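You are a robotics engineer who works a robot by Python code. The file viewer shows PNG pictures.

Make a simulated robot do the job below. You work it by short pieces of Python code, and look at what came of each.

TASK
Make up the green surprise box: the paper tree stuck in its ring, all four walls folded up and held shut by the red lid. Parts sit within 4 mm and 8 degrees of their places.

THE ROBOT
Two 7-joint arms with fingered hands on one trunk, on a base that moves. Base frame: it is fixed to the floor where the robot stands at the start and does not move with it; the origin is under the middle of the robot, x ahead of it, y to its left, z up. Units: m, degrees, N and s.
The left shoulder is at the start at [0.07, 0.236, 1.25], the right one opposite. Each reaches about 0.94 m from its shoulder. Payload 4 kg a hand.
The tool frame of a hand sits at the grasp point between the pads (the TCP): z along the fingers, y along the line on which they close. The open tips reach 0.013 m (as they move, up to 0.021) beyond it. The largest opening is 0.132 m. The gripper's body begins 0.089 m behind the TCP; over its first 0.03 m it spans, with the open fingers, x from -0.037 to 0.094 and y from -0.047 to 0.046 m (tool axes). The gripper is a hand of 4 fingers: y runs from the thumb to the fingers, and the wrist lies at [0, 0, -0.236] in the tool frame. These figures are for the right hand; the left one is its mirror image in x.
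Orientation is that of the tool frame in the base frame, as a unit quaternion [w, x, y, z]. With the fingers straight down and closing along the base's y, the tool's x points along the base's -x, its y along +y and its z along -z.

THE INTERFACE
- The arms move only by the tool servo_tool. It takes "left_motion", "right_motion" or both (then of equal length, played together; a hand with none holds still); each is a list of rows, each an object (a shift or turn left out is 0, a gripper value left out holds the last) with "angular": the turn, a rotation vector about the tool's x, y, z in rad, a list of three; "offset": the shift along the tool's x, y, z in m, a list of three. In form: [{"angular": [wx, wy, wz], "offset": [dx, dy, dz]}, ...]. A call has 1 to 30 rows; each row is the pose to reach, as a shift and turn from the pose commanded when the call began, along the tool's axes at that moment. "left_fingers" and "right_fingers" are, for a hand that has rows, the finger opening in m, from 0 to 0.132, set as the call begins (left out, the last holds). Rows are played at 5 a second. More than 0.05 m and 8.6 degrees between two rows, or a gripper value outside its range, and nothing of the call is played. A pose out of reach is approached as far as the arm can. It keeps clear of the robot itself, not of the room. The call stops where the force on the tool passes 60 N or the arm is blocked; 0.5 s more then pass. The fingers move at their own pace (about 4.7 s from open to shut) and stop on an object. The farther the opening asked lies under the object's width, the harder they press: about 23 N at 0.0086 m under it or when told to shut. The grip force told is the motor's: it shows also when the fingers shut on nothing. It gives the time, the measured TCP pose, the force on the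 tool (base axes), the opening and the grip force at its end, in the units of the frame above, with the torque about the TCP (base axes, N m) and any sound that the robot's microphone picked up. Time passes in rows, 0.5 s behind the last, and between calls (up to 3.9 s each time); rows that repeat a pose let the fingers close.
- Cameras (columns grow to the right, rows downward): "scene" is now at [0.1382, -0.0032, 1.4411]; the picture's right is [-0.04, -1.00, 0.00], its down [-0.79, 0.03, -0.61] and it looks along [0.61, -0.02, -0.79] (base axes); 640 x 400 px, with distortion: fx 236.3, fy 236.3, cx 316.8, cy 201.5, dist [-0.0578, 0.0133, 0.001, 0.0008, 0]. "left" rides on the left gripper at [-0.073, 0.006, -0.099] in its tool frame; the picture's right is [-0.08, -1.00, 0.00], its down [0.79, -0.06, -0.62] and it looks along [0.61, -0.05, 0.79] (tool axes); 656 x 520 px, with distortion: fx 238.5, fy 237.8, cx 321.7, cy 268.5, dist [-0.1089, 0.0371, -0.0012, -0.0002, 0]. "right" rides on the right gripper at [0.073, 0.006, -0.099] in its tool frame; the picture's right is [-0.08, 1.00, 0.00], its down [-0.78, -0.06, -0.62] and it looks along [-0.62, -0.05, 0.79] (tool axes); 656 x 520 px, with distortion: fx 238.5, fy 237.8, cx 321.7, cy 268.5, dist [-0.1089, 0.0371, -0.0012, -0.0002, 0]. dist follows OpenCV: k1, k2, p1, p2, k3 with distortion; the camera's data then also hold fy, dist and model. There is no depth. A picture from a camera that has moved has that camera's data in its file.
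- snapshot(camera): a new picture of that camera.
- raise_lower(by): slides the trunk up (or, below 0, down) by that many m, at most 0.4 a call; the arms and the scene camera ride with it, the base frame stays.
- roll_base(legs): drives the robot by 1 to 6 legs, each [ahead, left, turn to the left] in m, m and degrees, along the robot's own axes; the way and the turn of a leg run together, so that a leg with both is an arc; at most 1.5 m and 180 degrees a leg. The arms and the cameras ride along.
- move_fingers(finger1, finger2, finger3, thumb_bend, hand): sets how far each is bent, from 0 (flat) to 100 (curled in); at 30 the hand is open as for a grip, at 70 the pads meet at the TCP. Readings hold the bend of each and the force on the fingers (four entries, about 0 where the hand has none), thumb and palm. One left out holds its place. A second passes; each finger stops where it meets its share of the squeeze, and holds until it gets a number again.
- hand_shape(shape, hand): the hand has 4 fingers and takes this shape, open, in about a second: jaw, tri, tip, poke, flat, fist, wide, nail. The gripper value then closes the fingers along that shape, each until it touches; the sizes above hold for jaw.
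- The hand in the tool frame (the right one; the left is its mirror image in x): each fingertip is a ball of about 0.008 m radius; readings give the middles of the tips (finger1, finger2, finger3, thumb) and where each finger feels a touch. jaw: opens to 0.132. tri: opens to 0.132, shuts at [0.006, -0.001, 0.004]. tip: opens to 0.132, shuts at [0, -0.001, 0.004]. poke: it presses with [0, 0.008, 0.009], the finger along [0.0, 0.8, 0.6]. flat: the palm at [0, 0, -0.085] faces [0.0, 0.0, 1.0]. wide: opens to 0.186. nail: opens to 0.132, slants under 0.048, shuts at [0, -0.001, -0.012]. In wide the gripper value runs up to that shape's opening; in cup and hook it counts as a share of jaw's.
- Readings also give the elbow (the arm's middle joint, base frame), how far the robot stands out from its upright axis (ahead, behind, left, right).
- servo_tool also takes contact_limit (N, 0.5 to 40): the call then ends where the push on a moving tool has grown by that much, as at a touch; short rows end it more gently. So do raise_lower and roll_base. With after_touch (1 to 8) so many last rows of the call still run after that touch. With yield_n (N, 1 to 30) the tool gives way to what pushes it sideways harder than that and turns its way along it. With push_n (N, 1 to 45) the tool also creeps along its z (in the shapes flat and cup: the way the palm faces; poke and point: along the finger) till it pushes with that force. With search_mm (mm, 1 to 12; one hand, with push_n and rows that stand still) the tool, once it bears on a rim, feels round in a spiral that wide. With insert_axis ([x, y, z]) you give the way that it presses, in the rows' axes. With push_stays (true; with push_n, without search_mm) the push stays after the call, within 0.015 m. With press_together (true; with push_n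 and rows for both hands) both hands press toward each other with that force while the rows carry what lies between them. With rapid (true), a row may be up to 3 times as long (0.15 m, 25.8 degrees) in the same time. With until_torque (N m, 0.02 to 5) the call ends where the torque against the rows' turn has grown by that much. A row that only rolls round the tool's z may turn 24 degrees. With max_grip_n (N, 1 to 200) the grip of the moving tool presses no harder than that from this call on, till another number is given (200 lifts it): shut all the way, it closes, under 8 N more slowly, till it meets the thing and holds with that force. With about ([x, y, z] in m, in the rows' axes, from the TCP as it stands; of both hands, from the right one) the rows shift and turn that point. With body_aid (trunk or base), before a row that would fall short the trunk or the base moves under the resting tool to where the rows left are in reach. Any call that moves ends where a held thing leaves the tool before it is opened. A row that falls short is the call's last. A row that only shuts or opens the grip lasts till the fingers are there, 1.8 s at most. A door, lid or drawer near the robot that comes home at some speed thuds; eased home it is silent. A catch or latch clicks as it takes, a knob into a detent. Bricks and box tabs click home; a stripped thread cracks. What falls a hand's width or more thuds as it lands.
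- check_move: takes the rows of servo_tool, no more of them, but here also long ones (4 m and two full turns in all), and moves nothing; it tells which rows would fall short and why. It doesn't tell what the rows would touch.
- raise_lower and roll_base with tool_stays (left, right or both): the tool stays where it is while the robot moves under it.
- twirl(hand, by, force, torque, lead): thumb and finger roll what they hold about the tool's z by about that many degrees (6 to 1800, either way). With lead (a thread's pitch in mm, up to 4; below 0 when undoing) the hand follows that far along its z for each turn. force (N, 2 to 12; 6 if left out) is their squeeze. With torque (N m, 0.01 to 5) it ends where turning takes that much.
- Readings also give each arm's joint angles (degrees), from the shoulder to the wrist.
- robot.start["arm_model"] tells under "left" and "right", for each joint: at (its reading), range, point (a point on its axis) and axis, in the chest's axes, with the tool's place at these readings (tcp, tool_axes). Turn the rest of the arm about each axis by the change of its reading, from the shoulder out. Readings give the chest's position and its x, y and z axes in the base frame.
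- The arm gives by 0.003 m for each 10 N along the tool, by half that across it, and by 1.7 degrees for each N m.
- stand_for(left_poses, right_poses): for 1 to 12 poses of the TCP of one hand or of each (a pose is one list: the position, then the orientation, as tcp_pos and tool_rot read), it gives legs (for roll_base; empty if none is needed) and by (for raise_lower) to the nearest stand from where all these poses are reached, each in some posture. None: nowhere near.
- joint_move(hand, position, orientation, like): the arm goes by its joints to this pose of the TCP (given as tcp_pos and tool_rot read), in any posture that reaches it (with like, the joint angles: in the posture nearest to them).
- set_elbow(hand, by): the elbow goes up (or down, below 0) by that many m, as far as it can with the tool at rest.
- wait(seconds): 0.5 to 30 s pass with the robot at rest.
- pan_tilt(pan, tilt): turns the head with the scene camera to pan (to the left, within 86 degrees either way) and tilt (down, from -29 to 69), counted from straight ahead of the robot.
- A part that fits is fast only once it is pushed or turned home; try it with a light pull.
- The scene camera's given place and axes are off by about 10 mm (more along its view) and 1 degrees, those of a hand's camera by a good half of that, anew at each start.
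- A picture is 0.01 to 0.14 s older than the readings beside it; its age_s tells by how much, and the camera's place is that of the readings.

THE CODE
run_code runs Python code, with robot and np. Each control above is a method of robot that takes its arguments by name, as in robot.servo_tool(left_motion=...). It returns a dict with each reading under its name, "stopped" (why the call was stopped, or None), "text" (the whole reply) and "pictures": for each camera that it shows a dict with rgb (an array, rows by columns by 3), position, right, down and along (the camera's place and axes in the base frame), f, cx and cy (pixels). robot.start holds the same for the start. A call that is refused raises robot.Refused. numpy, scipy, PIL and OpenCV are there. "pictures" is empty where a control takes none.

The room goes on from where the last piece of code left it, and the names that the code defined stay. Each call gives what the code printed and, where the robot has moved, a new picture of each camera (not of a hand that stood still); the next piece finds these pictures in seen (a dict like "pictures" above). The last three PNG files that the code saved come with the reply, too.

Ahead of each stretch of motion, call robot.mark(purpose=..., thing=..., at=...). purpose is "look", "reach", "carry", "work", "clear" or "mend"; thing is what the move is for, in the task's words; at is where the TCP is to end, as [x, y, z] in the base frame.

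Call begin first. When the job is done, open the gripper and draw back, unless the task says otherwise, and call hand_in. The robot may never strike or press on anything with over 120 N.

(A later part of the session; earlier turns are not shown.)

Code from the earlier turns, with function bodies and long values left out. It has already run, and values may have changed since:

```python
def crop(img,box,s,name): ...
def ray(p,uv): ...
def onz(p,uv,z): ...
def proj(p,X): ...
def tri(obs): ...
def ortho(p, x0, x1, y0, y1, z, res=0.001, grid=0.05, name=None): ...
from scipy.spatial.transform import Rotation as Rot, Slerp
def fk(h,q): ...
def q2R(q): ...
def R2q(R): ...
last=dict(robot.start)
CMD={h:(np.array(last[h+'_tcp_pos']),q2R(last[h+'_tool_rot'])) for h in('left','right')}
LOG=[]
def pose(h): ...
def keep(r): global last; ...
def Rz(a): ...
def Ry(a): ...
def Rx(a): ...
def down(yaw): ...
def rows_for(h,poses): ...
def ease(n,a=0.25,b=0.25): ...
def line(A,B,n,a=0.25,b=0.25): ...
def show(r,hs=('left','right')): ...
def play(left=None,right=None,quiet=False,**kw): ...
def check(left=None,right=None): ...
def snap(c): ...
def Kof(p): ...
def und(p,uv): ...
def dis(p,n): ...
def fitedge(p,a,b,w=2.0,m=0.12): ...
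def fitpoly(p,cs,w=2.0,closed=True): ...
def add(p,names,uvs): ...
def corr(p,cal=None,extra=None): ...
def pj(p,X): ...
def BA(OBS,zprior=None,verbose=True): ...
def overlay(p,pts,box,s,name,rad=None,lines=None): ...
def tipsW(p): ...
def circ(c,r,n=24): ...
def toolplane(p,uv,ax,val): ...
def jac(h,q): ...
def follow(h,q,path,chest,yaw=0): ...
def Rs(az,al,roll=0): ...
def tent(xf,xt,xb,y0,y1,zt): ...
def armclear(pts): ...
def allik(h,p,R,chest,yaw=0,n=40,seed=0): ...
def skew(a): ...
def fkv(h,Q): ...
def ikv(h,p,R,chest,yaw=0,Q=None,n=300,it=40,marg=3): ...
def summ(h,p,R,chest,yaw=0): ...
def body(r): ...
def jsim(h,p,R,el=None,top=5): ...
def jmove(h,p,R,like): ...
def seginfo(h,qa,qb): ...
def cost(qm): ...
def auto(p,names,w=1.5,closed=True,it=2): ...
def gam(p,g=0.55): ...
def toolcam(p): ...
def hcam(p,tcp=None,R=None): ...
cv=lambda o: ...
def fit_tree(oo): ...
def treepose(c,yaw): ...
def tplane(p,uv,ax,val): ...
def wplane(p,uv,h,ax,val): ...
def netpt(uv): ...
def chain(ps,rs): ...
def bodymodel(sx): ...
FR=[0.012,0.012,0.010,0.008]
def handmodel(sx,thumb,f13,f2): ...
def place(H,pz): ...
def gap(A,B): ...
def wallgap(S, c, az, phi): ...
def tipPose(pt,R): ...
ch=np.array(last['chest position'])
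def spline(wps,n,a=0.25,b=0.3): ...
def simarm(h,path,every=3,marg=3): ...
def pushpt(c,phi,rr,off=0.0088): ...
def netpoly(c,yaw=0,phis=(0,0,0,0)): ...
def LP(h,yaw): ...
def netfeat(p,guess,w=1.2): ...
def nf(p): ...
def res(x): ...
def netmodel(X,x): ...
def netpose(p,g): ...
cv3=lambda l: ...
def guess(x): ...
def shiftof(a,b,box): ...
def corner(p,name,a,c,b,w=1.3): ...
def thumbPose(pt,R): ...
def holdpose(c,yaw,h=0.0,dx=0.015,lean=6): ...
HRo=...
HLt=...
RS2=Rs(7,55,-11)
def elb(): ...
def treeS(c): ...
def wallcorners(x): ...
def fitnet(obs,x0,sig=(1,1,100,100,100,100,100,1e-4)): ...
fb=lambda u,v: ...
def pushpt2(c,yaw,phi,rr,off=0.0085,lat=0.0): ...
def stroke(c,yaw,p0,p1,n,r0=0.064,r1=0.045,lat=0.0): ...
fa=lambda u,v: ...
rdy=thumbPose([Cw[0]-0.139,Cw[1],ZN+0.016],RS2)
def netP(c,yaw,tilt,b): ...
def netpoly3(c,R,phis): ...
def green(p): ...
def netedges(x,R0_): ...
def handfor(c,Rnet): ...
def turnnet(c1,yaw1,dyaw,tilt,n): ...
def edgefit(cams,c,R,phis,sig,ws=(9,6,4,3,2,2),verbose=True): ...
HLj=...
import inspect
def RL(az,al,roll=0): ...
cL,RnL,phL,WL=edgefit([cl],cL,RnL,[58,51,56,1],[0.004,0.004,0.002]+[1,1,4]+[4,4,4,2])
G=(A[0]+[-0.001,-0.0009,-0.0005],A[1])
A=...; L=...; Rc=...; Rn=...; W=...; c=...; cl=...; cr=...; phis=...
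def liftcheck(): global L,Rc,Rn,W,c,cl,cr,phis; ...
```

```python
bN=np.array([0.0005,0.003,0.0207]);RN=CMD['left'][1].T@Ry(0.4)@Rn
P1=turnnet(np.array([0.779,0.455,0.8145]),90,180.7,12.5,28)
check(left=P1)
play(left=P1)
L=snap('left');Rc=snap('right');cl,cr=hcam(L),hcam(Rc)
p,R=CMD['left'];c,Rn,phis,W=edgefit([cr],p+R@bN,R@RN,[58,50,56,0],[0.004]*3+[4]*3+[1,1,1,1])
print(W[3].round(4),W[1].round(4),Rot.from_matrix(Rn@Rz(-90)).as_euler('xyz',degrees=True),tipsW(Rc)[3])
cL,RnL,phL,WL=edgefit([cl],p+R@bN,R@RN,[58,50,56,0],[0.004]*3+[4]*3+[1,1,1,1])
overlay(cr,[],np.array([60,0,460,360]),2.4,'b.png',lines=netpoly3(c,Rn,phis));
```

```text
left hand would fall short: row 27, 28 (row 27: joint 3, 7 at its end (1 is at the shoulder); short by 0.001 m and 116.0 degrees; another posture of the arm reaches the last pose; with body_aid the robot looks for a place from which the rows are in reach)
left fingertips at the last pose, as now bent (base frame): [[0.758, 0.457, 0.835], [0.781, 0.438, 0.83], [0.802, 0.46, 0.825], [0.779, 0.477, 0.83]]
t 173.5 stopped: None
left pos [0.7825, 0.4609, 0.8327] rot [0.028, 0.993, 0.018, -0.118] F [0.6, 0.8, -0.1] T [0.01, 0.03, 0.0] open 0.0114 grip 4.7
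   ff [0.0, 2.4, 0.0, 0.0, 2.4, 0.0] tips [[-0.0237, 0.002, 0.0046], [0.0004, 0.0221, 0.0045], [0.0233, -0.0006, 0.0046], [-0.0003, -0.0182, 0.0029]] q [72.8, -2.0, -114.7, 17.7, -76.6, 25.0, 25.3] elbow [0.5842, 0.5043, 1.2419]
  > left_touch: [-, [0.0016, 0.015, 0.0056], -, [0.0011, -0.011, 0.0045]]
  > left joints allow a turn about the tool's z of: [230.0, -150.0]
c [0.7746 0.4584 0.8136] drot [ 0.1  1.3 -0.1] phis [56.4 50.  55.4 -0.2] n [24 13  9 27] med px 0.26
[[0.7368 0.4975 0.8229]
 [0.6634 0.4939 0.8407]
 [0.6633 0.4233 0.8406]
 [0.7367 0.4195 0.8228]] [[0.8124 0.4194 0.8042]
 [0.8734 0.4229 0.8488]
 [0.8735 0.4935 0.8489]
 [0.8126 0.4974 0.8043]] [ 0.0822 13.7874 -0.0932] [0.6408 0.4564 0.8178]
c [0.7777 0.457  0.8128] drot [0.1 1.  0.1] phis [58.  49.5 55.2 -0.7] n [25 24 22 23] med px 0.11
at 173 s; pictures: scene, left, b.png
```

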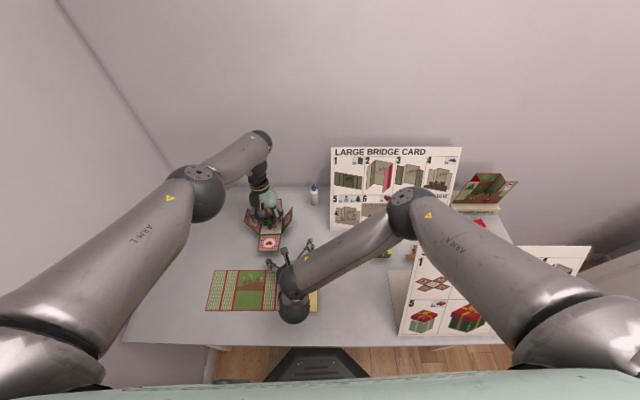

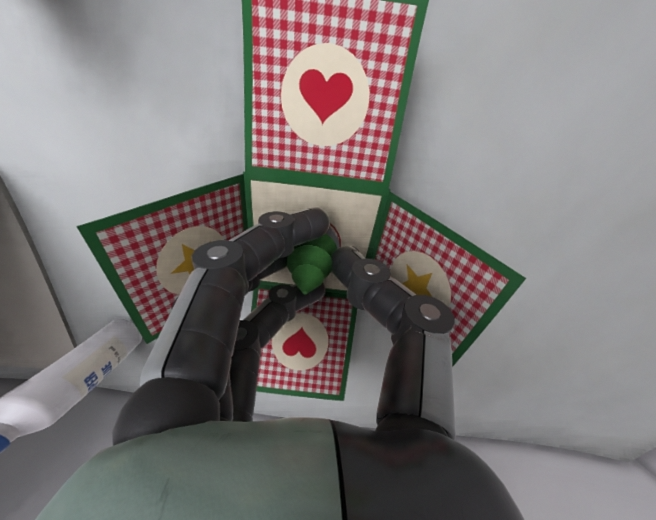

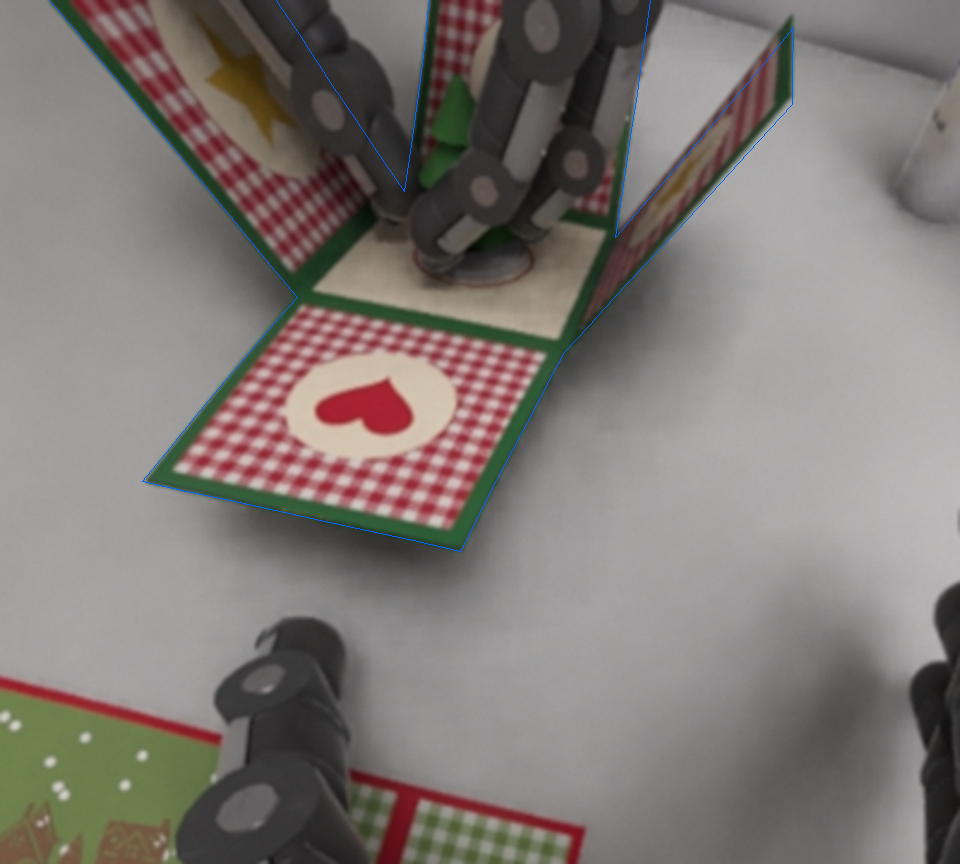

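```python
U=thumbPose([0.6755,0.4575,0.8125],RS2)
robot.mark(purpose='reach',thing='fourth wall of the box (thumb under its edge)',at=U[0].round(3).tolist())
A=CMD['left'];PR=line(CMD['right'],U,5);PL=[A]*3+line(A,(A[0]+[-0.0003,0,-0.0022],Ry(-0.8)@A[1]),2)
play(left=PL,right=PR,quiet=True)
A=CMD['left'];RH=Ry(8)@down(180)@Rx(-6)
robot.mark(purpose='work',thing='box floor (hold it down)',at=[0.791,0.457,0.817])
play(left=[A],left_fingers=0.044)
L=snap('left');Rc=snap('right');cl,cr=hcam(L),hcam(Rc)
c,Rn,phis,W=edgefit([cr],c-[0,0,0.003],Rn,[58,50,56,2],[0.004]*3+[4]*3+[1,1,1,4])
print(W[3].round(4),Rot.from_matrix(Rn@Rz(-90)).as_euler('xyz',degrees=True),tipsW(Rc)[3])
cL,RnL,phL,WL=edgefit([cl],cL-[0,0,0.003],RnL,[58,50,56,2],[0.004]*3+[4]*3+[1,1,1,4]);print(CMD['left'][0])
```

```text
t 177.5 stopped: None
left pos [0.7787, 0.4578, 0.8322] rot [0.027, 0.993, 0.017, -0.112] F [-0.2, -0.5, 0.1] T [0.0, 0.0, -0.01] open 0.045 grip 0.1
   ff [0.0, 0.0, 0.0, 0.1, 0.0, 0.0] tips [[-0.0225, 0.0306, 0.0058], [-0.0004, 0.0293, 0.0041], [0.0227, 0.0303, 0.0047], [-0.0004, -0.0322, 0.003]] q [73.9, 3.3, -110.0, 28.5, -75.2, 18.8, 29.8] elbow [0.5855, 0.5386, 1.2517]
  > left_mean force: [0.03, 0.11, 0.1]
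  > right_mean force: [-0.07, -0.1, 0.15]
  > left joints allow a turn about the tool's z of: [230.0, -150.0]
c [0.775  0.4562 0.8106] drot [-0.1 -0.7 -0.1] phis [56.5 50.  55.2  0.5] n [25 11  9 31] med px 0.14
[[0.7371 0.4954 0.8194]
 [0.6637 0.4921 0.8371]
 [0.6634 0.4215 0.8371]
 [0.7368 0.4174 0.8194]] [-0.0385 13.0749 -0.2656] [0.6751 0.4575 0.8138]
c [0.7759 0.4548 0.8106] drot [ 0. -1.  0.] phis [58.  48.5 55.9  0.5] n [20 34 25 23] med px 0.14
[0.7829 0.4592 0.8324]
at 178 s; pictures: scene, right, left
```

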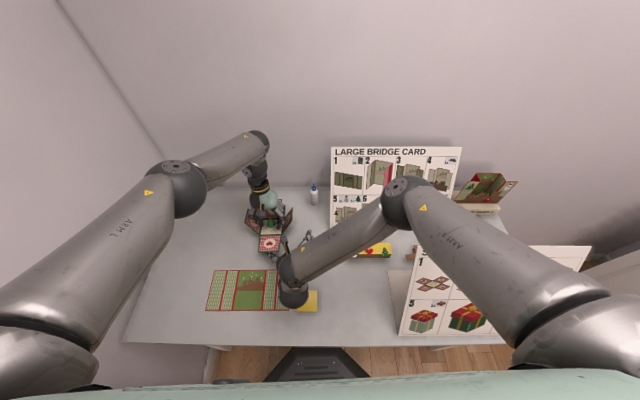

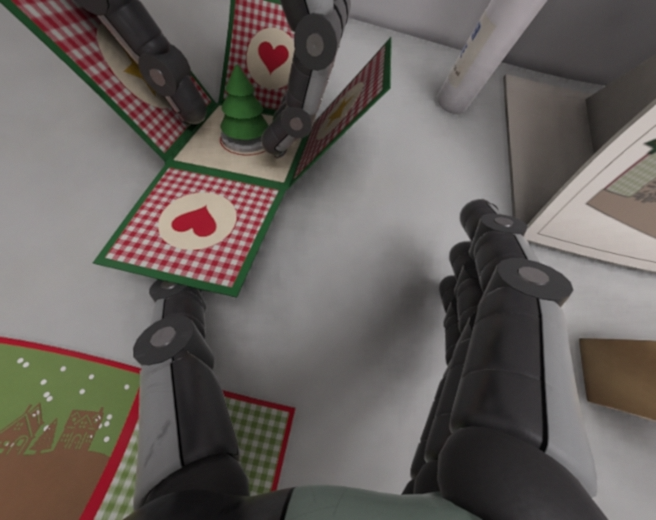

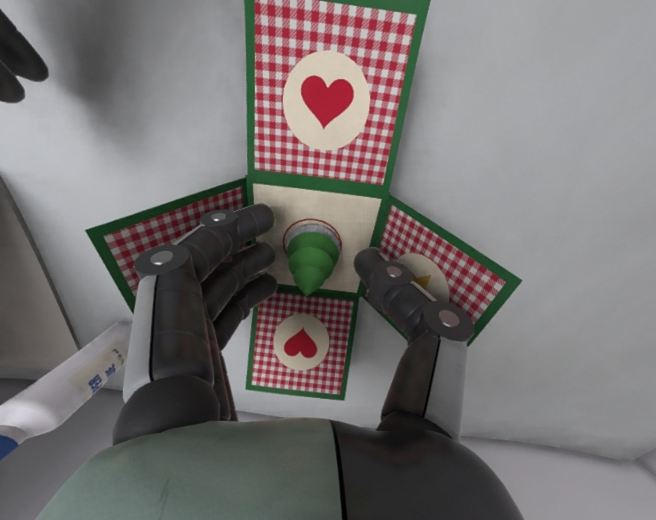

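```python
A=CMD['left'];H1=(A[0]+[0.0088,-0.0032,-0.0035],RH);H2=(H1[0]+[0,0,-0.007],RH)
PL=line(A,H1,3,0.25,0.1)+line(H1,H2,2,0.1,0.3)
t=robot.check_move(left_motion=rows_for('left',PL+[(H2[0]-[0,0,0.007],RH)]))['text'];print(t)
if 'every row' in t:
    play(left=PL,quiet=True);play(left=[CMD['left']]*4,push_n=5,push_stays=True)
    L=snap('left');Rc=snap('right');cl,cr=hcam(L),hcam(Rc)
    cL,RnL,phL,WL=edgefit([cl],np.array([0.776,0.4555,0.801]),Rz(90),[58,50,56,27],[0.004,0.004,0.002]+[1,1,4]+[2,2,2,8])
    c,Rn,phis,W=edgefit([cr],np.array([0.774,0.456,0.801]),Rz(90),[57,50,55,27],[0.004,0.004,0.001]+[1,1,4]+[2,2,2,8]);print(W[3],tipsW(Rc)[3])
    SL=place(HLj,pose('left'))
    for ph in (105,108,110,112,115): print(ph,wallgap(SL,cL,180,ph).min().round(4))
```

```text
every row is in reach
left fingertips at the last pose, as now bent (base frame): [[0.766, 0.426, 0.816], [0.789, 0.426, 0.812], [0.812, 0.426, 0.809], [0.788, 0.488, 0.808]]
t 181.0 stopped: None
left pos [0.79, 0.4562, 0.8204] rot [0.05, 0.996, 0.008, -0.071] F [1.4, -0.2, 4.0] T [0.12, -0.03, 0.01] open 0.0429 grip 0.1
   ff [0.1, 0.0, 0.1, 0.0, 3.8, 0.0] tips [[-0.0225, 0.0306, 0.0058], [-0.0004, 0.0293, 0.0041], [0.0227, 0.0303, 0.0047], [0.0, -0.0308, 0.0038]] q [73.7, 9.7, -108.0, 39.7, -67.8, 14.1, 34.1] elbow [0.5839, 0.5752, 1.2539]
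  > left_mean force: [0.29, 0.41, 2.95]
  > left_still pressing with: 5
  > left_touch: [-, -, -, [0.0061, -0.0348, 0.0131]]
  > right_mean force: [0.08, -0.04, 0.33]
  > left joints allow a turn about the tool's z of: [230.0, -160.0]
c [0.7779 0.4548 0.8027] drot [ 0.  -0.1  0.7] phis [59.1 47.1 55.8 22.9] n [23 33 24 19] med px 0.13
c [0.7752 0.4556 0.8012] drot [-0.2  1.1  0.4] phis [56.3 50.6 54.7 22.7] n [25 10 11 33] med px 0.12
[[0.7359 0.4943 0.8018]
 [0.6668 0.4902 0.8323]
 [0.6674 0.4196 0.8325]
 [0.7365 0.4163 0.8021]] [0.675  0.4573 0.8136]
105 0.0059
108 0.0025
110 0.0002
112 -0.0019
115 -0.0045
at 181 s; pictures: scene, left
```

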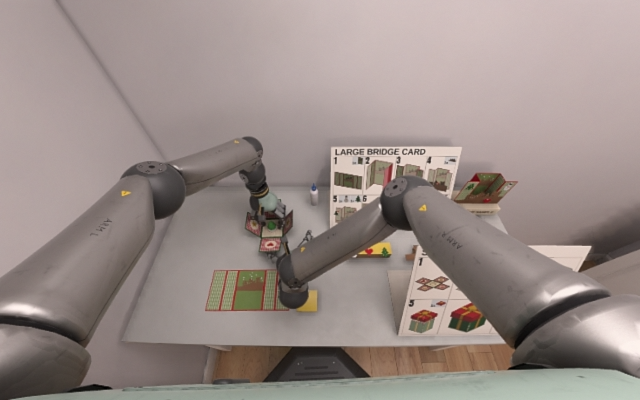

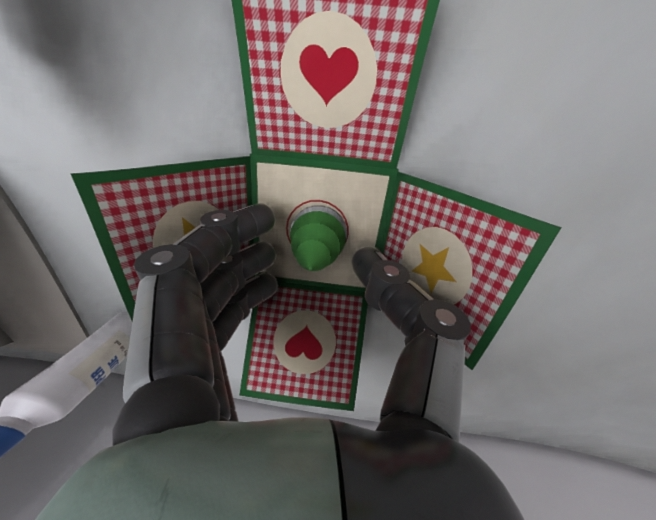

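```python
Cn=np.array([0.7752,0.456,0.801]);ST=stroke(Cn,0.4,21,112,17,r0=0.062)
gm=min(gap(SL,place(HRo,s)) for s in ST);print('hands',gm)
PR=ST+spline([ST[-1],thumbPose([0.697,0.455,0.829],RS2),rdy],9)
t=robot.check_move(right_motion=rows_for('right',PR))['text'];print(t)
if gm>0.012 and 'every row' in t:
    robot.mark(purpose='work',thing='fourth wall of the box (fold up)',at=ST[-1][0].round(3).tolist())
    play(right=ST);print(last['left_finger forces'],last['left_wrist_force'])
    L=snap('left');Rc=snap('right');cl,cr=hcam(L),hcam(Rc)
    c,Rn,phis,W=edgefit([cr],Cn,Rz(90.4),[57,50,55,110],[0.003,0.003,0.001]+[1,1,3]+[2,2,2,8])
```

```text
hands 0.026566551945708297
every row is in reach
right fingertips at the last pose, as now bent (base frame): [[0.688, 0.318, 0.859], [0.675, 0.312, 0.841], [0.663, 0.306, 0.822], [0.64, 0.456, 0.818]]
t 184.5 stopped: None
right pos [0.7588, 0.3835, 0.8614] rot [0.016, 0.876, 0.141, 0.461] F [-0.1, -0.1, -0.7] T [0.01, -0.01, 0.02] open 0.1322 grip 0.2
   ff [0.0, 0.1, 0.1, 0.0, 0.1, 0.2] tips [[0.023, 0.0741, 0.0051], [-0.0001, 0.0748, 0.0051], [-0.0227, 0.0742, 0.0057], [0.0003, -0.0758, 0.0045]] q [77.0, -5.5, -131.1, 85.3, -39.5, -64.4, -113.1] elbow [0.5832, 0.1327, 1.2602]
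  > left_still pressing with: 5
  > left_touch: [-, -, -, [0.0064, -0.0352, 0.0141]]
  > right joints allow a turn about the tool's z of: [340.0, -80.0]
[0.0, 0.0, 0.0, 0.0, 5.0, 0.0] [0.0, 1.1, 4.0]
c [0.7762 0.4554 0.8015] drot [-0.5  0.1  0.2] phis [ 56.2  49.5  55.  108.7] n [32  3 23 21] med px 0.16
at 185 s; pictures: scene, right
```

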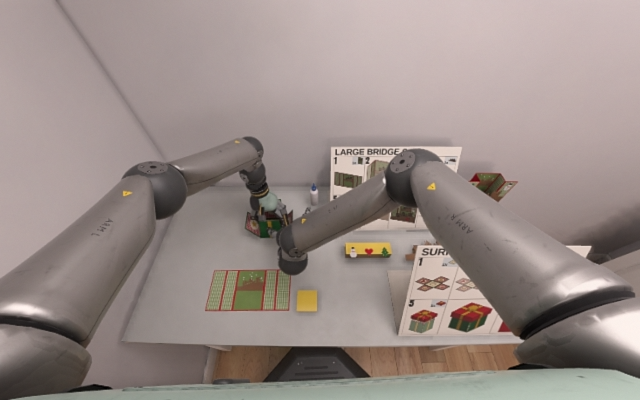

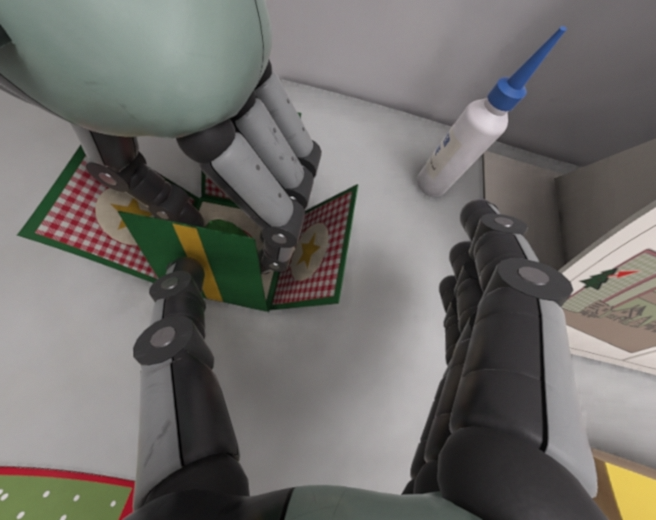

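```python
print([k for k in last.keys() if 'left' in k])
seenb=set()
for e in LOG:
    s=e['state']
    for h in('left','right'):
        k=[k for k in s if k.startswith(h) and 'bend' in k]
        if not k: continue
        b=tuple(np.round(np.array(s[k[0]],float)/2))
        if (h,b) in seenb: continue
        seenb.add((h,b));print(e['t'],h,s[k[0]],np.array(s[h+'_fingertips'])[:,1:].round(3).tolist())
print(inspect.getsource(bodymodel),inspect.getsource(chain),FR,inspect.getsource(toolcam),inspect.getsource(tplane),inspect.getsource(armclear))
nb=len(bodymodel(-1));print(nb,len(HLj));print(HLj[nb:][np.abs(HLj[nb:,0])<1e-6].round(3).tolist());print(HLt[nb:][HLt[nb:,0]>0.01].round(3).tolist())
```

```text
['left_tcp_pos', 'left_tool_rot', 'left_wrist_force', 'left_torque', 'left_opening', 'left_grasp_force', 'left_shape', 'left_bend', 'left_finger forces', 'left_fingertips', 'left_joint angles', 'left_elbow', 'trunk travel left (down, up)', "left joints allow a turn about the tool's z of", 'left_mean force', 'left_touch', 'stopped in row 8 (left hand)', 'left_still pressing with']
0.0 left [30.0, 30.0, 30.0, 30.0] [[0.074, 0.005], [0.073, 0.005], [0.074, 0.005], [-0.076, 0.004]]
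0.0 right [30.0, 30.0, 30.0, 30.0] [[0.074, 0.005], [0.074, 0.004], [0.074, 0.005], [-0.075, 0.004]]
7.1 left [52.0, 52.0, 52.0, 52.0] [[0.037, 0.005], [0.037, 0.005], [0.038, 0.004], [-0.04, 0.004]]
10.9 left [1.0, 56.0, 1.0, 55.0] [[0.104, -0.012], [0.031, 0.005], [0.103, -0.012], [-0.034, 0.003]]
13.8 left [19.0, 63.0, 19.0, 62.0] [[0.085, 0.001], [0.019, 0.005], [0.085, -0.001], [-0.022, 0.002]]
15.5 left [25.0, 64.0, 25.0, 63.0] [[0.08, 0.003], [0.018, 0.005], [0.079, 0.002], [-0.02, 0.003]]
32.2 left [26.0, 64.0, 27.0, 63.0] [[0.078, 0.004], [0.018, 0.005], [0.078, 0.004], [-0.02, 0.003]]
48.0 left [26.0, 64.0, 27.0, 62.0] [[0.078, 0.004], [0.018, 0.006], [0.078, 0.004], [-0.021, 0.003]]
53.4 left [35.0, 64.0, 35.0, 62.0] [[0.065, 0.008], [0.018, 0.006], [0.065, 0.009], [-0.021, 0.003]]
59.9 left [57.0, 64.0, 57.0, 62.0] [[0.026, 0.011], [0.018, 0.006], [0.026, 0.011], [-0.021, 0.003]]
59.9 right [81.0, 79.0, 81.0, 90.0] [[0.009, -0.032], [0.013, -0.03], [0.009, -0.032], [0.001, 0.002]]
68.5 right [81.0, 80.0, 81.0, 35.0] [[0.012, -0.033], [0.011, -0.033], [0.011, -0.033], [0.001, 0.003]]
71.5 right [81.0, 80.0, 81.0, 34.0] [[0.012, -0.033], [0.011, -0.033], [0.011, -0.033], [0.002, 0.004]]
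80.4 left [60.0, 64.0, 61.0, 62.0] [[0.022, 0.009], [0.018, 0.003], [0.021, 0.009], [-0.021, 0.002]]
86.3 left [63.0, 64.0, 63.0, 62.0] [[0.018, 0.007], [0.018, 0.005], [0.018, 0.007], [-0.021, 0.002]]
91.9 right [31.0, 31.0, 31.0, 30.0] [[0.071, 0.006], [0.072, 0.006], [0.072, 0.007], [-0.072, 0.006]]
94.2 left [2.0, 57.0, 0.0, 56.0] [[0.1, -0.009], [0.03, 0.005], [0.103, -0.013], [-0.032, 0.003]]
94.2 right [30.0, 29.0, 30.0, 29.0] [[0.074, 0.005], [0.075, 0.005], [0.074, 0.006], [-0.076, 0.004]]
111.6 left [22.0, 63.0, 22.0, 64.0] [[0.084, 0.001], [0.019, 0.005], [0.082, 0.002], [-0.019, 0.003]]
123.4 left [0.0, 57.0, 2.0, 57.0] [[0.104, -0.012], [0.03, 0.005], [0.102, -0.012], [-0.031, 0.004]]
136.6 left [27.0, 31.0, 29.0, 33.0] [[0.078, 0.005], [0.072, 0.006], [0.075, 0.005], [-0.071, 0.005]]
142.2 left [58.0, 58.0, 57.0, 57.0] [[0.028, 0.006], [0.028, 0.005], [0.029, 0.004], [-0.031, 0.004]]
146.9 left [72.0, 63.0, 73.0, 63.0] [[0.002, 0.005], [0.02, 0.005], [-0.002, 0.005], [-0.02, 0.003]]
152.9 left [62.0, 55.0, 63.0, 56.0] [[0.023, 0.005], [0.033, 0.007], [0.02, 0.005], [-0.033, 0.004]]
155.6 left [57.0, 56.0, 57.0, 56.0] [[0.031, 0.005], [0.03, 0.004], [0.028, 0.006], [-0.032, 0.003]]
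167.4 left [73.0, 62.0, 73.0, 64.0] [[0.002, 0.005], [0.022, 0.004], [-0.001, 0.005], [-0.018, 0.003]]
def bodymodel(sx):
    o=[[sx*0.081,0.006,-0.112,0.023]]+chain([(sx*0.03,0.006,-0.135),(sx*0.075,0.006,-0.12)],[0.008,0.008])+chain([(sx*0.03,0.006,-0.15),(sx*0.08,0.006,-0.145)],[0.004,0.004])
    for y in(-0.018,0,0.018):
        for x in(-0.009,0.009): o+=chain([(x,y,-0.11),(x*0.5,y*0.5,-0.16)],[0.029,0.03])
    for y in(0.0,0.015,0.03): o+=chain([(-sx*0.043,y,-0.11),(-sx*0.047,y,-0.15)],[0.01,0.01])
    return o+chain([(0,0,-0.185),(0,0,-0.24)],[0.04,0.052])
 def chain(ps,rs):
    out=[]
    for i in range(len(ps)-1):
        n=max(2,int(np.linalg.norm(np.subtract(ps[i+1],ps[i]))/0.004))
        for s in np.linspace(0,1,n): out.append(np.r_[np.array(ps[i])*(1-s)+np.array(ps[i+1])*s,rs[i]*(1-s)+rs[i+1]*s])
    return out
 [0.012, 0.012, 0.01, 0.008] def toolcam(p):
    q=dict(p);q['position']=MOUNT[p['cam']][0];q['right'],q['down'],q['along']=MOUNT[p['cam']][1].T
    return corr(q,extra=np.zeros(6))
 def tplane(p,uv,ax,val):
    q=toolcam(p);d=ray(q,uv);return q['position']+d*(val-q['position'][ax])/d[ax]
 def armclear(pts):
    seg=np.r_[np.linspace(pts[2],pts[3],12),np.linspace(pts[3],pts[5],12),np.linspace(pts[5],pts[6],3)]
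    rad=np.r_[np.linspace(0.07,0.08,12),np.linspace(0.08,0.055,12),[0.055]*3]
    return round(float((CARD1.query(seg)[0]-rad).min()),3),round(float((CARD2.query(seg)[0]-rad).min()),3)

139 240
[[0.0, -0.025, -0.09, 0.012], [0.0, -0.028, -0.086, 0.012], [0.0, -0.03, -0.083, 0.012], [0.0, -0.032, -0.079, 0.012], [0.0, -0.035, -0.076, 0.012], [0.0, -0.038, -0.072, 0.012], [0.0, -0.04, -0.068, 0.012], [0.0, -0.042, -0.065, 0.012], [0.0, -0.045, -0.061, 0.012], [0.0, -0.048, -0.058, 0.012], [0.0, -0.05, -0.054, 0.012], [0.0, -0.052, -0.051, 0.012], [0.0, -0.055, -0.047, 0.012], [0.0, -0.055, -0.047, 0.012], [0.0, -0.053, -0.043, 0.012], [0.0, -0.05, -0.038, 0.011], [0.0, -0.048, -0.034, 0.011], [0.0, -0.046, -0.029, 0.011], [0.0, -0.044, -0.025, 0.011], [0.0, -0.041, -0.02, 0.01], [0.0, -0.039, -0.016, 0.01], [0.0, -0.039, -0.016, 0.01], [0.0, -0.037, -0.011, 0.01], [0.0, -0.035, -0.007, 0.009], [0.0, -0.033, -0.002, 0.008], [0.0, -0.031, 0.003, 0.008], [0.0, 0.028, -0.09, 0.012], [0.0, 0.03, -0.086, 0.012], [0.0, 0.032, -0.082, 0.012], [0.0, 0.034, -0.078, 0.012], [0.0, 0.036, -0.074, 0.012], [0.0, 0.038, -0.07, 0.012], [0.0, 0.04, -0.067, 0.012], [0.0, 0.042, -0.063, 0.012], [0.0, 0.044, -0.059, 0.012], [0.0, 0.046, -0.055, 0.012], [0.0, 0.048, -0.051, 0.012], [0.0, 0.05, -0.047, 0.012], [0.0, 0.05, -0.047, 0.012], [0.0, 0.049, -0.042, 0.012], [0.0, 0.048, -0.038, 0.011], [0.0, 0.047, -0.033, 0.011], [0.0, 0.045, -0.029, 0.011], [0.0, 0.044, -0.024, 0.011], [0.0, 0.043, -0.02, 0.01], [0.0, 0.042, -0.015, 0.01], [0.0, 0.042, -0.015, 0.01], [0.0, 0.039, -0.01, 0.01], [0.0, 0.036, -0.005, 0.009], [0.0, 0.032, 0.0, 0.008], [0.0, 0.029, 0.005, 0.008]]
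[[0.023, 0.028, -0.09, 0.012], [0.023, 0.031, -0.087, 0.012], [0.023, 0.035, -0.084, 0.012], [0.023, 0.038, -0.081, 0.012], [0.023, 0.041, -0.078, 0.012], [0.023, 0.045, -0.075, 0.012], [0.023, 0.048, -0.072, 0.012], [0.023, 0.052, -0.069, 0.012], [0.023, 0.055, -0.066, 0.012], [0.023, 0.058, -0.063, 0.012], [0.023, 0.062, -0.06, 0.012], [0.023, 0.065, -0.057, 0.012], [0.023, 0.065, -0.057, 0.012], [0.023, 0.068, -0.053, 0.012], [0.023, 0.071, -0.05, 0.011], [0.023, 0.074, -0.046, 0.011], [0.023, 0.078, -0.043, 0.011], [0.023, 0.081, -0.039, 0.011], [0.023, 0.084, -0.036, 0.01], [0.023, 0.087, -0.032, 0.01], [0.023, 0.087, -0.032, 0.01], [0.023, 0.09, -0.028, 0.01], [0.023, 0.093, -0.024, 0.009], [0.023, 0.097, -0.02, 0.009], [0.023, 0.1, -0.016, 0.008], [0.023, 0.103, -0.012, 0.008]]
at 185 s; pictures: none, as the robot has not moved
```

```python
S=snap('scene');cs=corr(S)
ls=[[(0.975,y,0.3),(0.975,y,1.5)] for y in(0.85,)]+[[(0.3,0.85,0),(0.975,0.85,0)]]+[[(0.39,0.78,0.8),(0.95,0.78,0.8)]]
overlay(cs,[],np.array([0,0,320,400]),3,'a.png',lines=ls)
ls=[[(0.64,0.05,0.84),(0.70,0.05,0.84),(0.70,0.21,0.84),(0.64,0.21,0.84),(0.64,0.05,0.84)]]+netpoly(np.array([0.71,0.39,0.801]),0,(56,50,56,50))
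overlay(cs,[],np.array([220,170,440,330]),5,'b.png',lines=ls);
print([ (i,e['t'],e['cam']) for i,e in enumerate(LOG) if e['cam']=='right'][:14])
print([n for n in('Rr0','R1','R2','R3','R4','S3') if n in globals()])
```

```text
[(1, 0.0, 'right'), (9, 17.4, 'right'), (11, 32.2, 'right'), (14, 41.3, 'right'), (21, 59.9, 'right'), (25, 68.5, 'right'), (28, 71.5, 'right'), (30, 72.6, 'right'), (32, 74.1, 'right'), (34, 76.2, 'right'), (37, 84.4, 'right'), (39, 86.3, 'right'), (41, 87.7, 'right'), (43, 91.9, 'right')]
['Rr0', 'R1', 'R2', 'R3', 'R4', 'S3']
at 185 s; pictures: a.png, b.png
```

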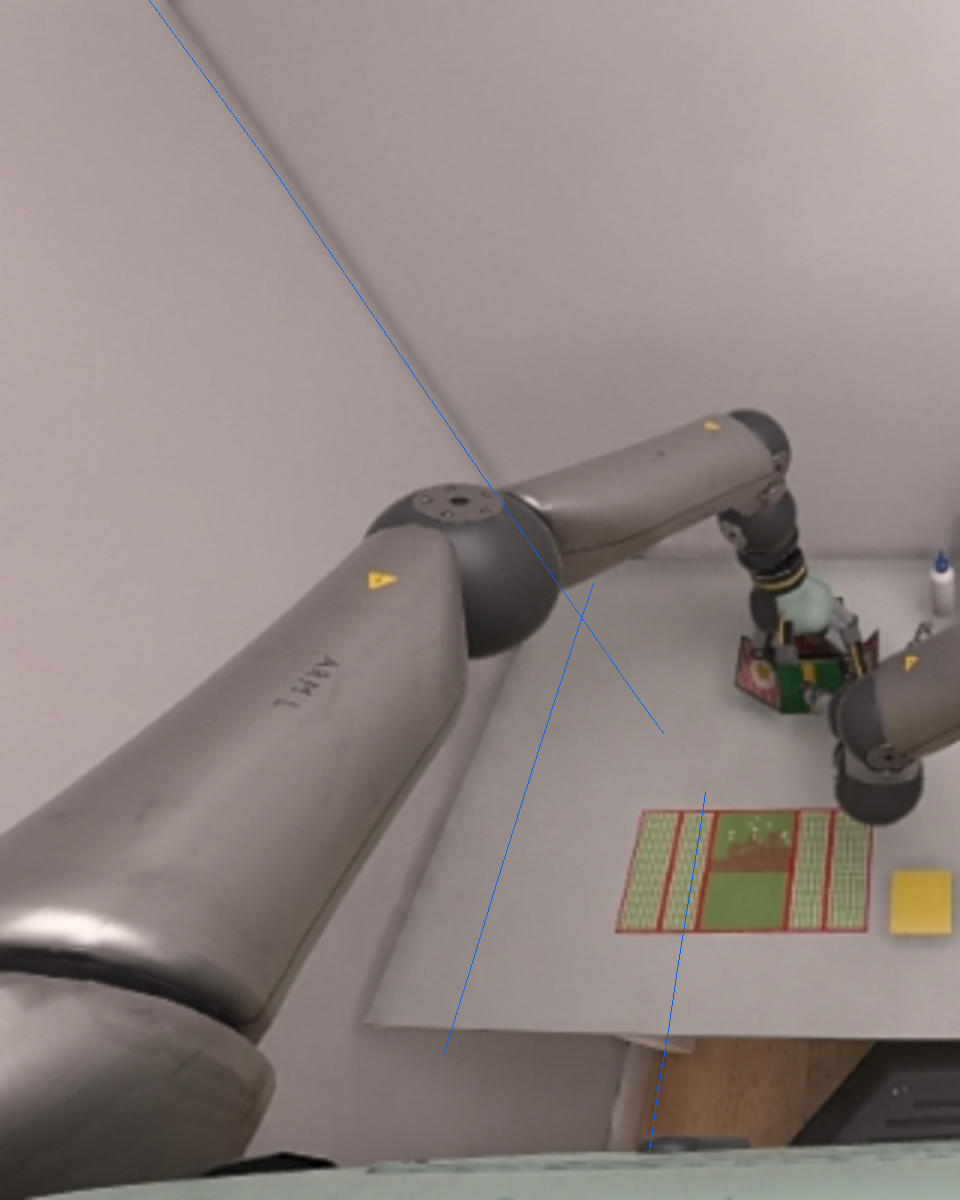

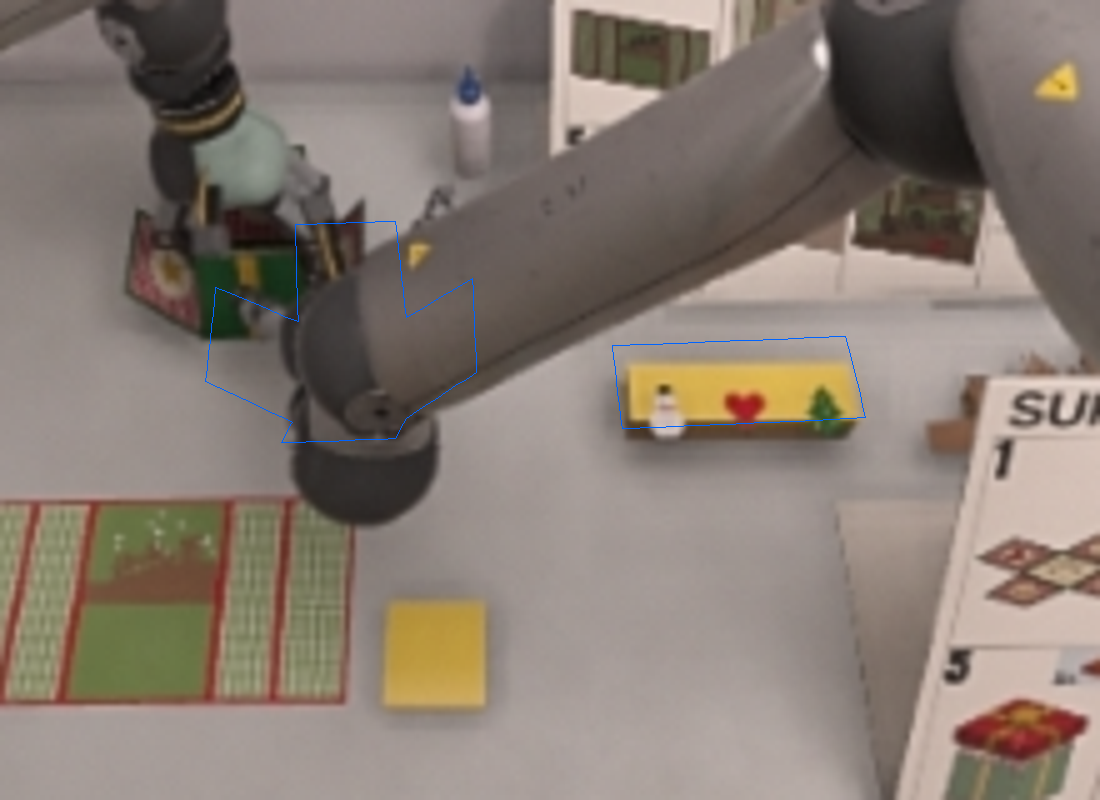

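```python
Cb=np.array([0.71,0.385,0.801])
RP=Rs(-45,0)@Rx(-8)
WAIT=thumbPose([0.595,0.30,0.895],Rs(-40,8)@Rx(-4))
A=CMD['right']
PR=spline([A,thumbPose([0.69,0.452,0.834],RS2),thumbPose([0.635,0.42,0.845],Rs(0,47,-8)),WAIT],18,0.2,0.25)
PRESS=thumbPose(Cb+[0.012,-0.026,0.013],RP)
PR2=spline([WAIT,thumbPose(Cb+[-0.02,-0.042,0.09],RP),thumbPose(Cb+[0.012,-0.026,0.05],RP),PRESS],12)
LIDP=(np.array([0.72,-0.285,0.817]),Rs(-80,0))
PR3=spline([PRESS,(PRESS[0]+[0,0,0.1],RP),(np.array([0.66,0.1,0.98]),Rs(-70,0)),(np.array([0.70,-0.22,0.98]),Rs(-80,0)),LIDP],24)
check(right=PR+PR2);simarm('right',PR+PR2+PR3,every=3)
print([round(wallgap(place(HRo,s),Cn,180,50).min(),3) for s in PR]);print([round(place(HRo,s)[:,2].min(),3) for s in PR])
print(max(np.degrees(Rot.from_matrix(a[1].T@b[1]).magnitude()) for a,b in zip(PR,PR[1:])))
```

```text
every row is in reach
right fingertips at the last pose, as now bent (base frame): [[0.633, 0.239, 0.835], [0.617, 0.255, 0.835], [0.6, 0.271, 0.835], [0.722, 0.36, 0.815]]
0 [0.756 0.383 0.859] [  76.   -6. -131.   85.  -39.  -65. -113.] [0.59 0.13 1.26] (0.093, 0.189) arm-arm 0.22
3 [0.698 0.378 0.848] [  70.   -3. -127.   90.  -46.  -74. -110.] [0.58 0.12 1.22] (0.063, 0.229) arm-arm 0.26
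6 [0.639 0.345 0.855] [  51.    9. -100.   99.  -66.  -88. -112.] [0.52 0.05 1.13] (-0.017, 0.271) arm-arm 0.3
9 [0.599 0.309 0.871] [  15.   10.  -56.  108.  -69. -104. -137.] [0.37 0.04 1.03] (0.054, 0.291) arm-arm 0.31
12 [0.569 0.274 0.888] [  -1.    2.  -35.  115.  -51. -112. -161.] [0.28 0.08 1.01] (0.109, 0.29) arm-arm 0.29
13 no ik
14 no ik
15 no ik
16 no ik
17 no ik
18 no ik
19 no ik
20 no ik
21 no ik
22 no ik
23 no ik
24 no ik
25 no ik
26 no ik
27 [0.671 0.307 0.842] [  17.  -15.  -16.   78.  -37. -110. -168.] [0.39 0.17 1.05] (0.074, 0.13) arm-arm 0.19
30 [0.67  0.307 0.833] [  17.  -14.  -16.   77.  -37. -109. -168.] [0.39 0.17 1.05] (0.071, 0.128) arm-arm 0.19
32 no ik
33 no ik
34 no ik
35 no ik
36 no ik
37 no ik
38 no ik
39 no ik
40 no ik
41 no ik
42 no ik
43 no ik
44 no ik
45 no ik
46 no ik
47 no ik
48 [ 0.711 -0.259  0.91 ] [  39.   19.   53.   57.  -75. -111. -169.] [ 0.47 -0.06  1.12] (-0.015, 0.142) arm-arm 0.53
51 [ 0.719 -0.281  0.832] [  34.   33.   25.   39.  -61.  -79. -169.] [ 0.44 -0.12  1.14] (-0.026, 0.118) arm-arm 0.55
53 [ 0.72  -0.285  0.817] [  36.   36.   18.   33.  -59.  -72. -169.] [ 0.44 -0.13  1.15] (-0.025, 0.114) arm-arm 0.55
[np.float64(0.012), np.float64(0.002), np.float64(-0.009), np.float64(0.01), np.float64(0.025), np.float64(0.036), np.float64(0.046), np.float64(0.054), np.float64(0.064), np.float64(0.074), np.float64(0.085), np.float64(0.097), np.float64(0.109), np.float64(0.122), np.float64(0.133), np.float64(0.141), np.float64(0.145), np.float64(0.147)]
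[np.float64(0.845), np.float64(0.842), np.float64(0.837), np.float64(0.834), np.float64(0.835), np.float64(0.839), np.float64(0.843), np.float64(0.846), np.float64(0.851), np.float64(0.856), np.float64(0.862), np.float64(0.869), np.float64(0.877), np.float64(0.885), np.float64(0.891), np.float64(0.893), np.float64(0.895), np.float64(0.895)]
7.072967834286114
at 185 s; pictures: scene
```

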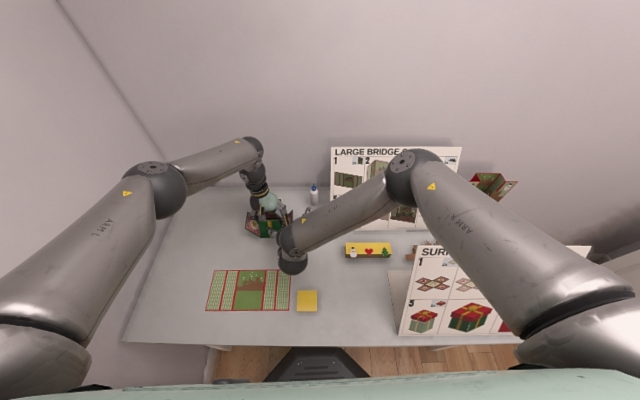

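```python
def fam(h,pz,chest=None,step=0.04):
    Q,pts=ikv(h,pz[0],pz[1],ch if chest is None else chest,n=500)
    m=(Q[:,1]<90);Q=Q[m];pts=pts[m]
    o=np.argsort(Q[:,2]);lastq=-999
    for i in o:
        if Q[i,2]-lastq<14: continue
        lastq=Q[i,2];print('    ',Q[i].round(0),pts[i][3].round(2),armclear(pts[i]))
for nm,pz in(('rdy',rdy),('6',PR[6]),('9',PR[9]),('12',PR[12]),('wait',WAIT),('press',PRESS),('lid',LIDP),('box',(Cb+[0,0,0.07],Rs(-90,-8)))):
    print(nm,pz[0].round(3));fam('right',pz)
```

```text
rdy [0.655 0.382 0.831]
     [  71.  -20. -141.   87.  -71.  -67.  -71.] [0.55 0.21 1.23] (0.122, 0.258)
     [  64.   -2. -127.   92.  -39.  -82. -119.] [0.56 0.11 1.19] (0.035, 0.258)
     [  35.    8. -113.   87.   71.  -66.  118.] [0.45 0.06 1.07] (0.004, 0.258)
     [ 24.   8. -97.  87.  70. -55. 104.] [0.39 0.06 1.04] (0.034, 0.258)
     [ 13.   7. -83.  88.  65. -46.  94.] [0.34 0.07 1.02] (0.068, 0.258)
     [  2.   3. -69.  89.  59. -37.  84.] [0.28 0.09 1.01] (0.106, 0.258)
     [ -8.  -4. -54.  91.  50. -28.  73.] [0.23 0.12 1.01] (0.147, 0.258)
     [-19. -14. -40.  92.  39. -20.  61.] [0.17 0.18 1.03] (0.186, 0.258)
6 [0.639 0.345 0.855]
     [  79.  -20. -138.   97.  -78.  -54.  -53.] [0.57 0.21 1.28] (0.144, 0.271)
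     [  50.    9. -124.   98.   69.  -88.  136.] [0.51 0.05 1.12] (-0.019, 0.271)
     [  53.   15. -110.  104.  -12.  -88. -157.] [0.52 0.01 1.14] (-0.015, 0.271)
     [ 14.   7. -82.  96.  81. -58.  83.] [0.34 0.07 1.02] (0.068, 0.271)
     [  2.   2. -68.  98.  73. -48.  75.] [0.28 0.09 1.01] (0.111, 0.271)
     [ -9.  -5. -54.  99.  63. -38.  65.] [0.22 0.13 1.02] (0.157, 0.271)
     [-21. -17. -40. 101.  50. -29.  54.] [0.16 0.2  1.04] (0.196, 0.271)
9 [0.599 0.309 0.871]
     [  90.  -20. -137.  107.  -72.  -34.  -37.] [0.58 0.22 1.34] (0.17, 0.291)
     [  54.   10. -122.  106.   79. -106.  140.] [0.53 0.04 1.14] (-0.01, 0.285)
     [  44.   18. -106.  110.   46. -100.  157.] [ 0.49 -0.    1.11] (-0.008, 0.291)
     [  29.   21.  -80.  112.  -13.  -98. -169.] [ 0.42 -0.02  1.07] (0.024, 0.291)
     [  21.   16.  -66.  110.  -47. -100. -149.] [0.39 0.01 1.04] (0.039, 0.291)
     [  13.    7.  -51.  106.  -78. -106. -133.] [0.35 0.06 1.02] (0.063, 0.291)
12 [0.569 0.274 0.888]
     [ 106.  -20. -141.  115.  -51.  -15.  -26.] [0.57 0.21 1.42] (0.171, 0.29)
     [  90.   -4. -125.  113.  -75.  -25.  -35.] [0.6  0.13 1.34] (0.141, 0.29)
     [  35.   21.  -91.  115.   51. -112.  154.] [ 0.45 -0.02  1.08] (0.011, 0.29)
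     [  24.   21.  -76.  117.   27. -109.  164.] [ 0.4  -0.02  1.05] (0.034, 0.29)
     [   3.    9.  -44.  117.  -33. -110. -169.] [0.3  0.04 1.01] (0.089, 0.29)
wait [0.546 0.243 0.904]
     [ 112.  -11. -144.  119.  -38.   -3.  -22.] [0.58 0.16 1.46] (0.135, 0.278)
     [  99.    2. -130.  118.  -59.   -9.  -29.] [0.6  0.09 1.4 ] (0.135, 0.278)
     [  87.   10. -116.  116.  -77.  -15.  -34.] [0.6  0.04 1.32] (0.111, 0.278)
press [0.67  0.307 0.828]
     [  92.  -12. -144.   75.  -43.   21.  -44.] [0.59 0.16 1.35] (0.167, 0.125)
     [  85.   -5. -129.   71.  -58.   11.  -56.] [0.6  0.13 1.31] (0.14, 0.125)
     [  77.   -1. -113.   67.  -71.   -0.  -65.] [0.59 0.11 1.27] (0.108, 0.125)
     [ 69.   1. -99.  63. -80. -12. -72.] [0.58 0.1  1.23] (0.077, 0.125)
     [  28.   -6.  -54.   69.   67. -112.  118.] [0.44 0.14 1.06] (0.027, 0.125)
     [  20.   -6.  -39.   78.   24. -107.  149.] [0.4  0.13 1.04] (0.041, 0.125)
     [  17.  -13.  -18.   76.  -35. -108. -169.] [0.39 0.17 1.05] (0.068, 0.125)
lid [ 0.72  -0.285  0.817]
     [  82.   46. -144.   46.  -36.   32.  -81.] [ 0.5  -0.16  1.3 ] (0.053, 0.114)
     [  77.   48. -129.   42.  -46.   27.  -92.] [ 0.5  -0.16  1.28] (0.046, 0.114)
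     [  71.   48. -112.   36.  -56.   20. -103.] [ 0.49 -0.16  1.26] (0.038, 0.114)
     [  66.   46.  -98.   29.  -63.   13. -113.] [ 0.49 -0.15  1.25] (0.033, 0.114)
     [  62.   44.  -82.   21.  -68.    3. -123.] [ 0.5  -0.14  1.24] (0.029, 0.114)
     [  60.   42.  -66.   14.  -70.   -8. -134.] [ 0.5  -0.13  1.23] (0.029, 0.114)
     [  58.   42.  -50.   13.  -70.  -21. -141.] [ 0.5  -0.14  1.23] (0.026, 0.114)
     [  52.   43.  -31.   17.  -69.  -35. -147.] [ 0.48 -0.15  1.22] (0.016, 0.114)
     [  48.   42.  -17.   21.  -68.  -46. -151.] [ 0.47 -0.15  1.2 ] (0.006, 0.114)
     [  40.   39.    6.   28.  -64.  -63. -161.] [ 0.45 -0.14  1.17] (-0.013, 0.114)
     [ 34.  20.  30.  47.  33. -86. 102.] [ 0.46 -0.06  1.11] (-0.051, 0.114)
     [ 51.  19.  45.  28.  64. -64.  66.] [ 0.52 -0.06  1.17] (0.001, 0.114)
     [ 58.  22.  61.  21.  68. -46.  55.] [ 0.53 -0.08  1.2 ] (0.023, 0.114)
     [ 62.  25.  77.  15.  70. -29.  48.] [ 0.53 -0.1   1.22] (0.033, 0.114)
     [ 65.  28.  95.  13.  70. -11.  40.] [ 0.52 -0.11  1.23] (0.034, 0.114)
     [ 69.  26. 114.  23.  67.   5.  25.] [ 0.53 -0.1   1.24] (0.04, 0.114)
     [ 74.  26. 129.  33.  59.  17.  12.] [ 0.54 -0.1   1.26] (0.051, 0.114)
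     [ 80.  27. 144.  42.  46.  27.  -5.] [ 0.55 -0.1   1.28] (0.062, 0.114)
box [0.71  0.385 0.871]
     [  98.  -12. -144.   76.  -28.   19.    7.] [0.59 0.17 1.38] (0.202, 0.143)
     [  91.   -5. -130.   74.  -43.   13.   -5.] [0.6  0.13 1.35] (0.177, 0.143)
     [  83.   -1. -115.   70.  -57.    4.  -16.] [0.6  0.11 1.3 ] (0.146, 0.143)
     [  75.    1. -100.   67.  -67.   -7.  -25.] [0.59 0.1  1.26] (0.111, 0.143)
     [ 67.   2. -86.  64. -75. -18. -33.] [0.58 0.1  1.22] (0.076, 0.143)
     [  29.  -19.  -38.   63.   77. -101.  145.] [0.44 0.21 1.09] (0.088, 0.143)
     [  19.  -17.  -24.   78.    2.  -99. -154.] [0.39 0.19 1.06] (0.088, 0.143)
at 185 s; pictures: none, as the robot has not moved
```

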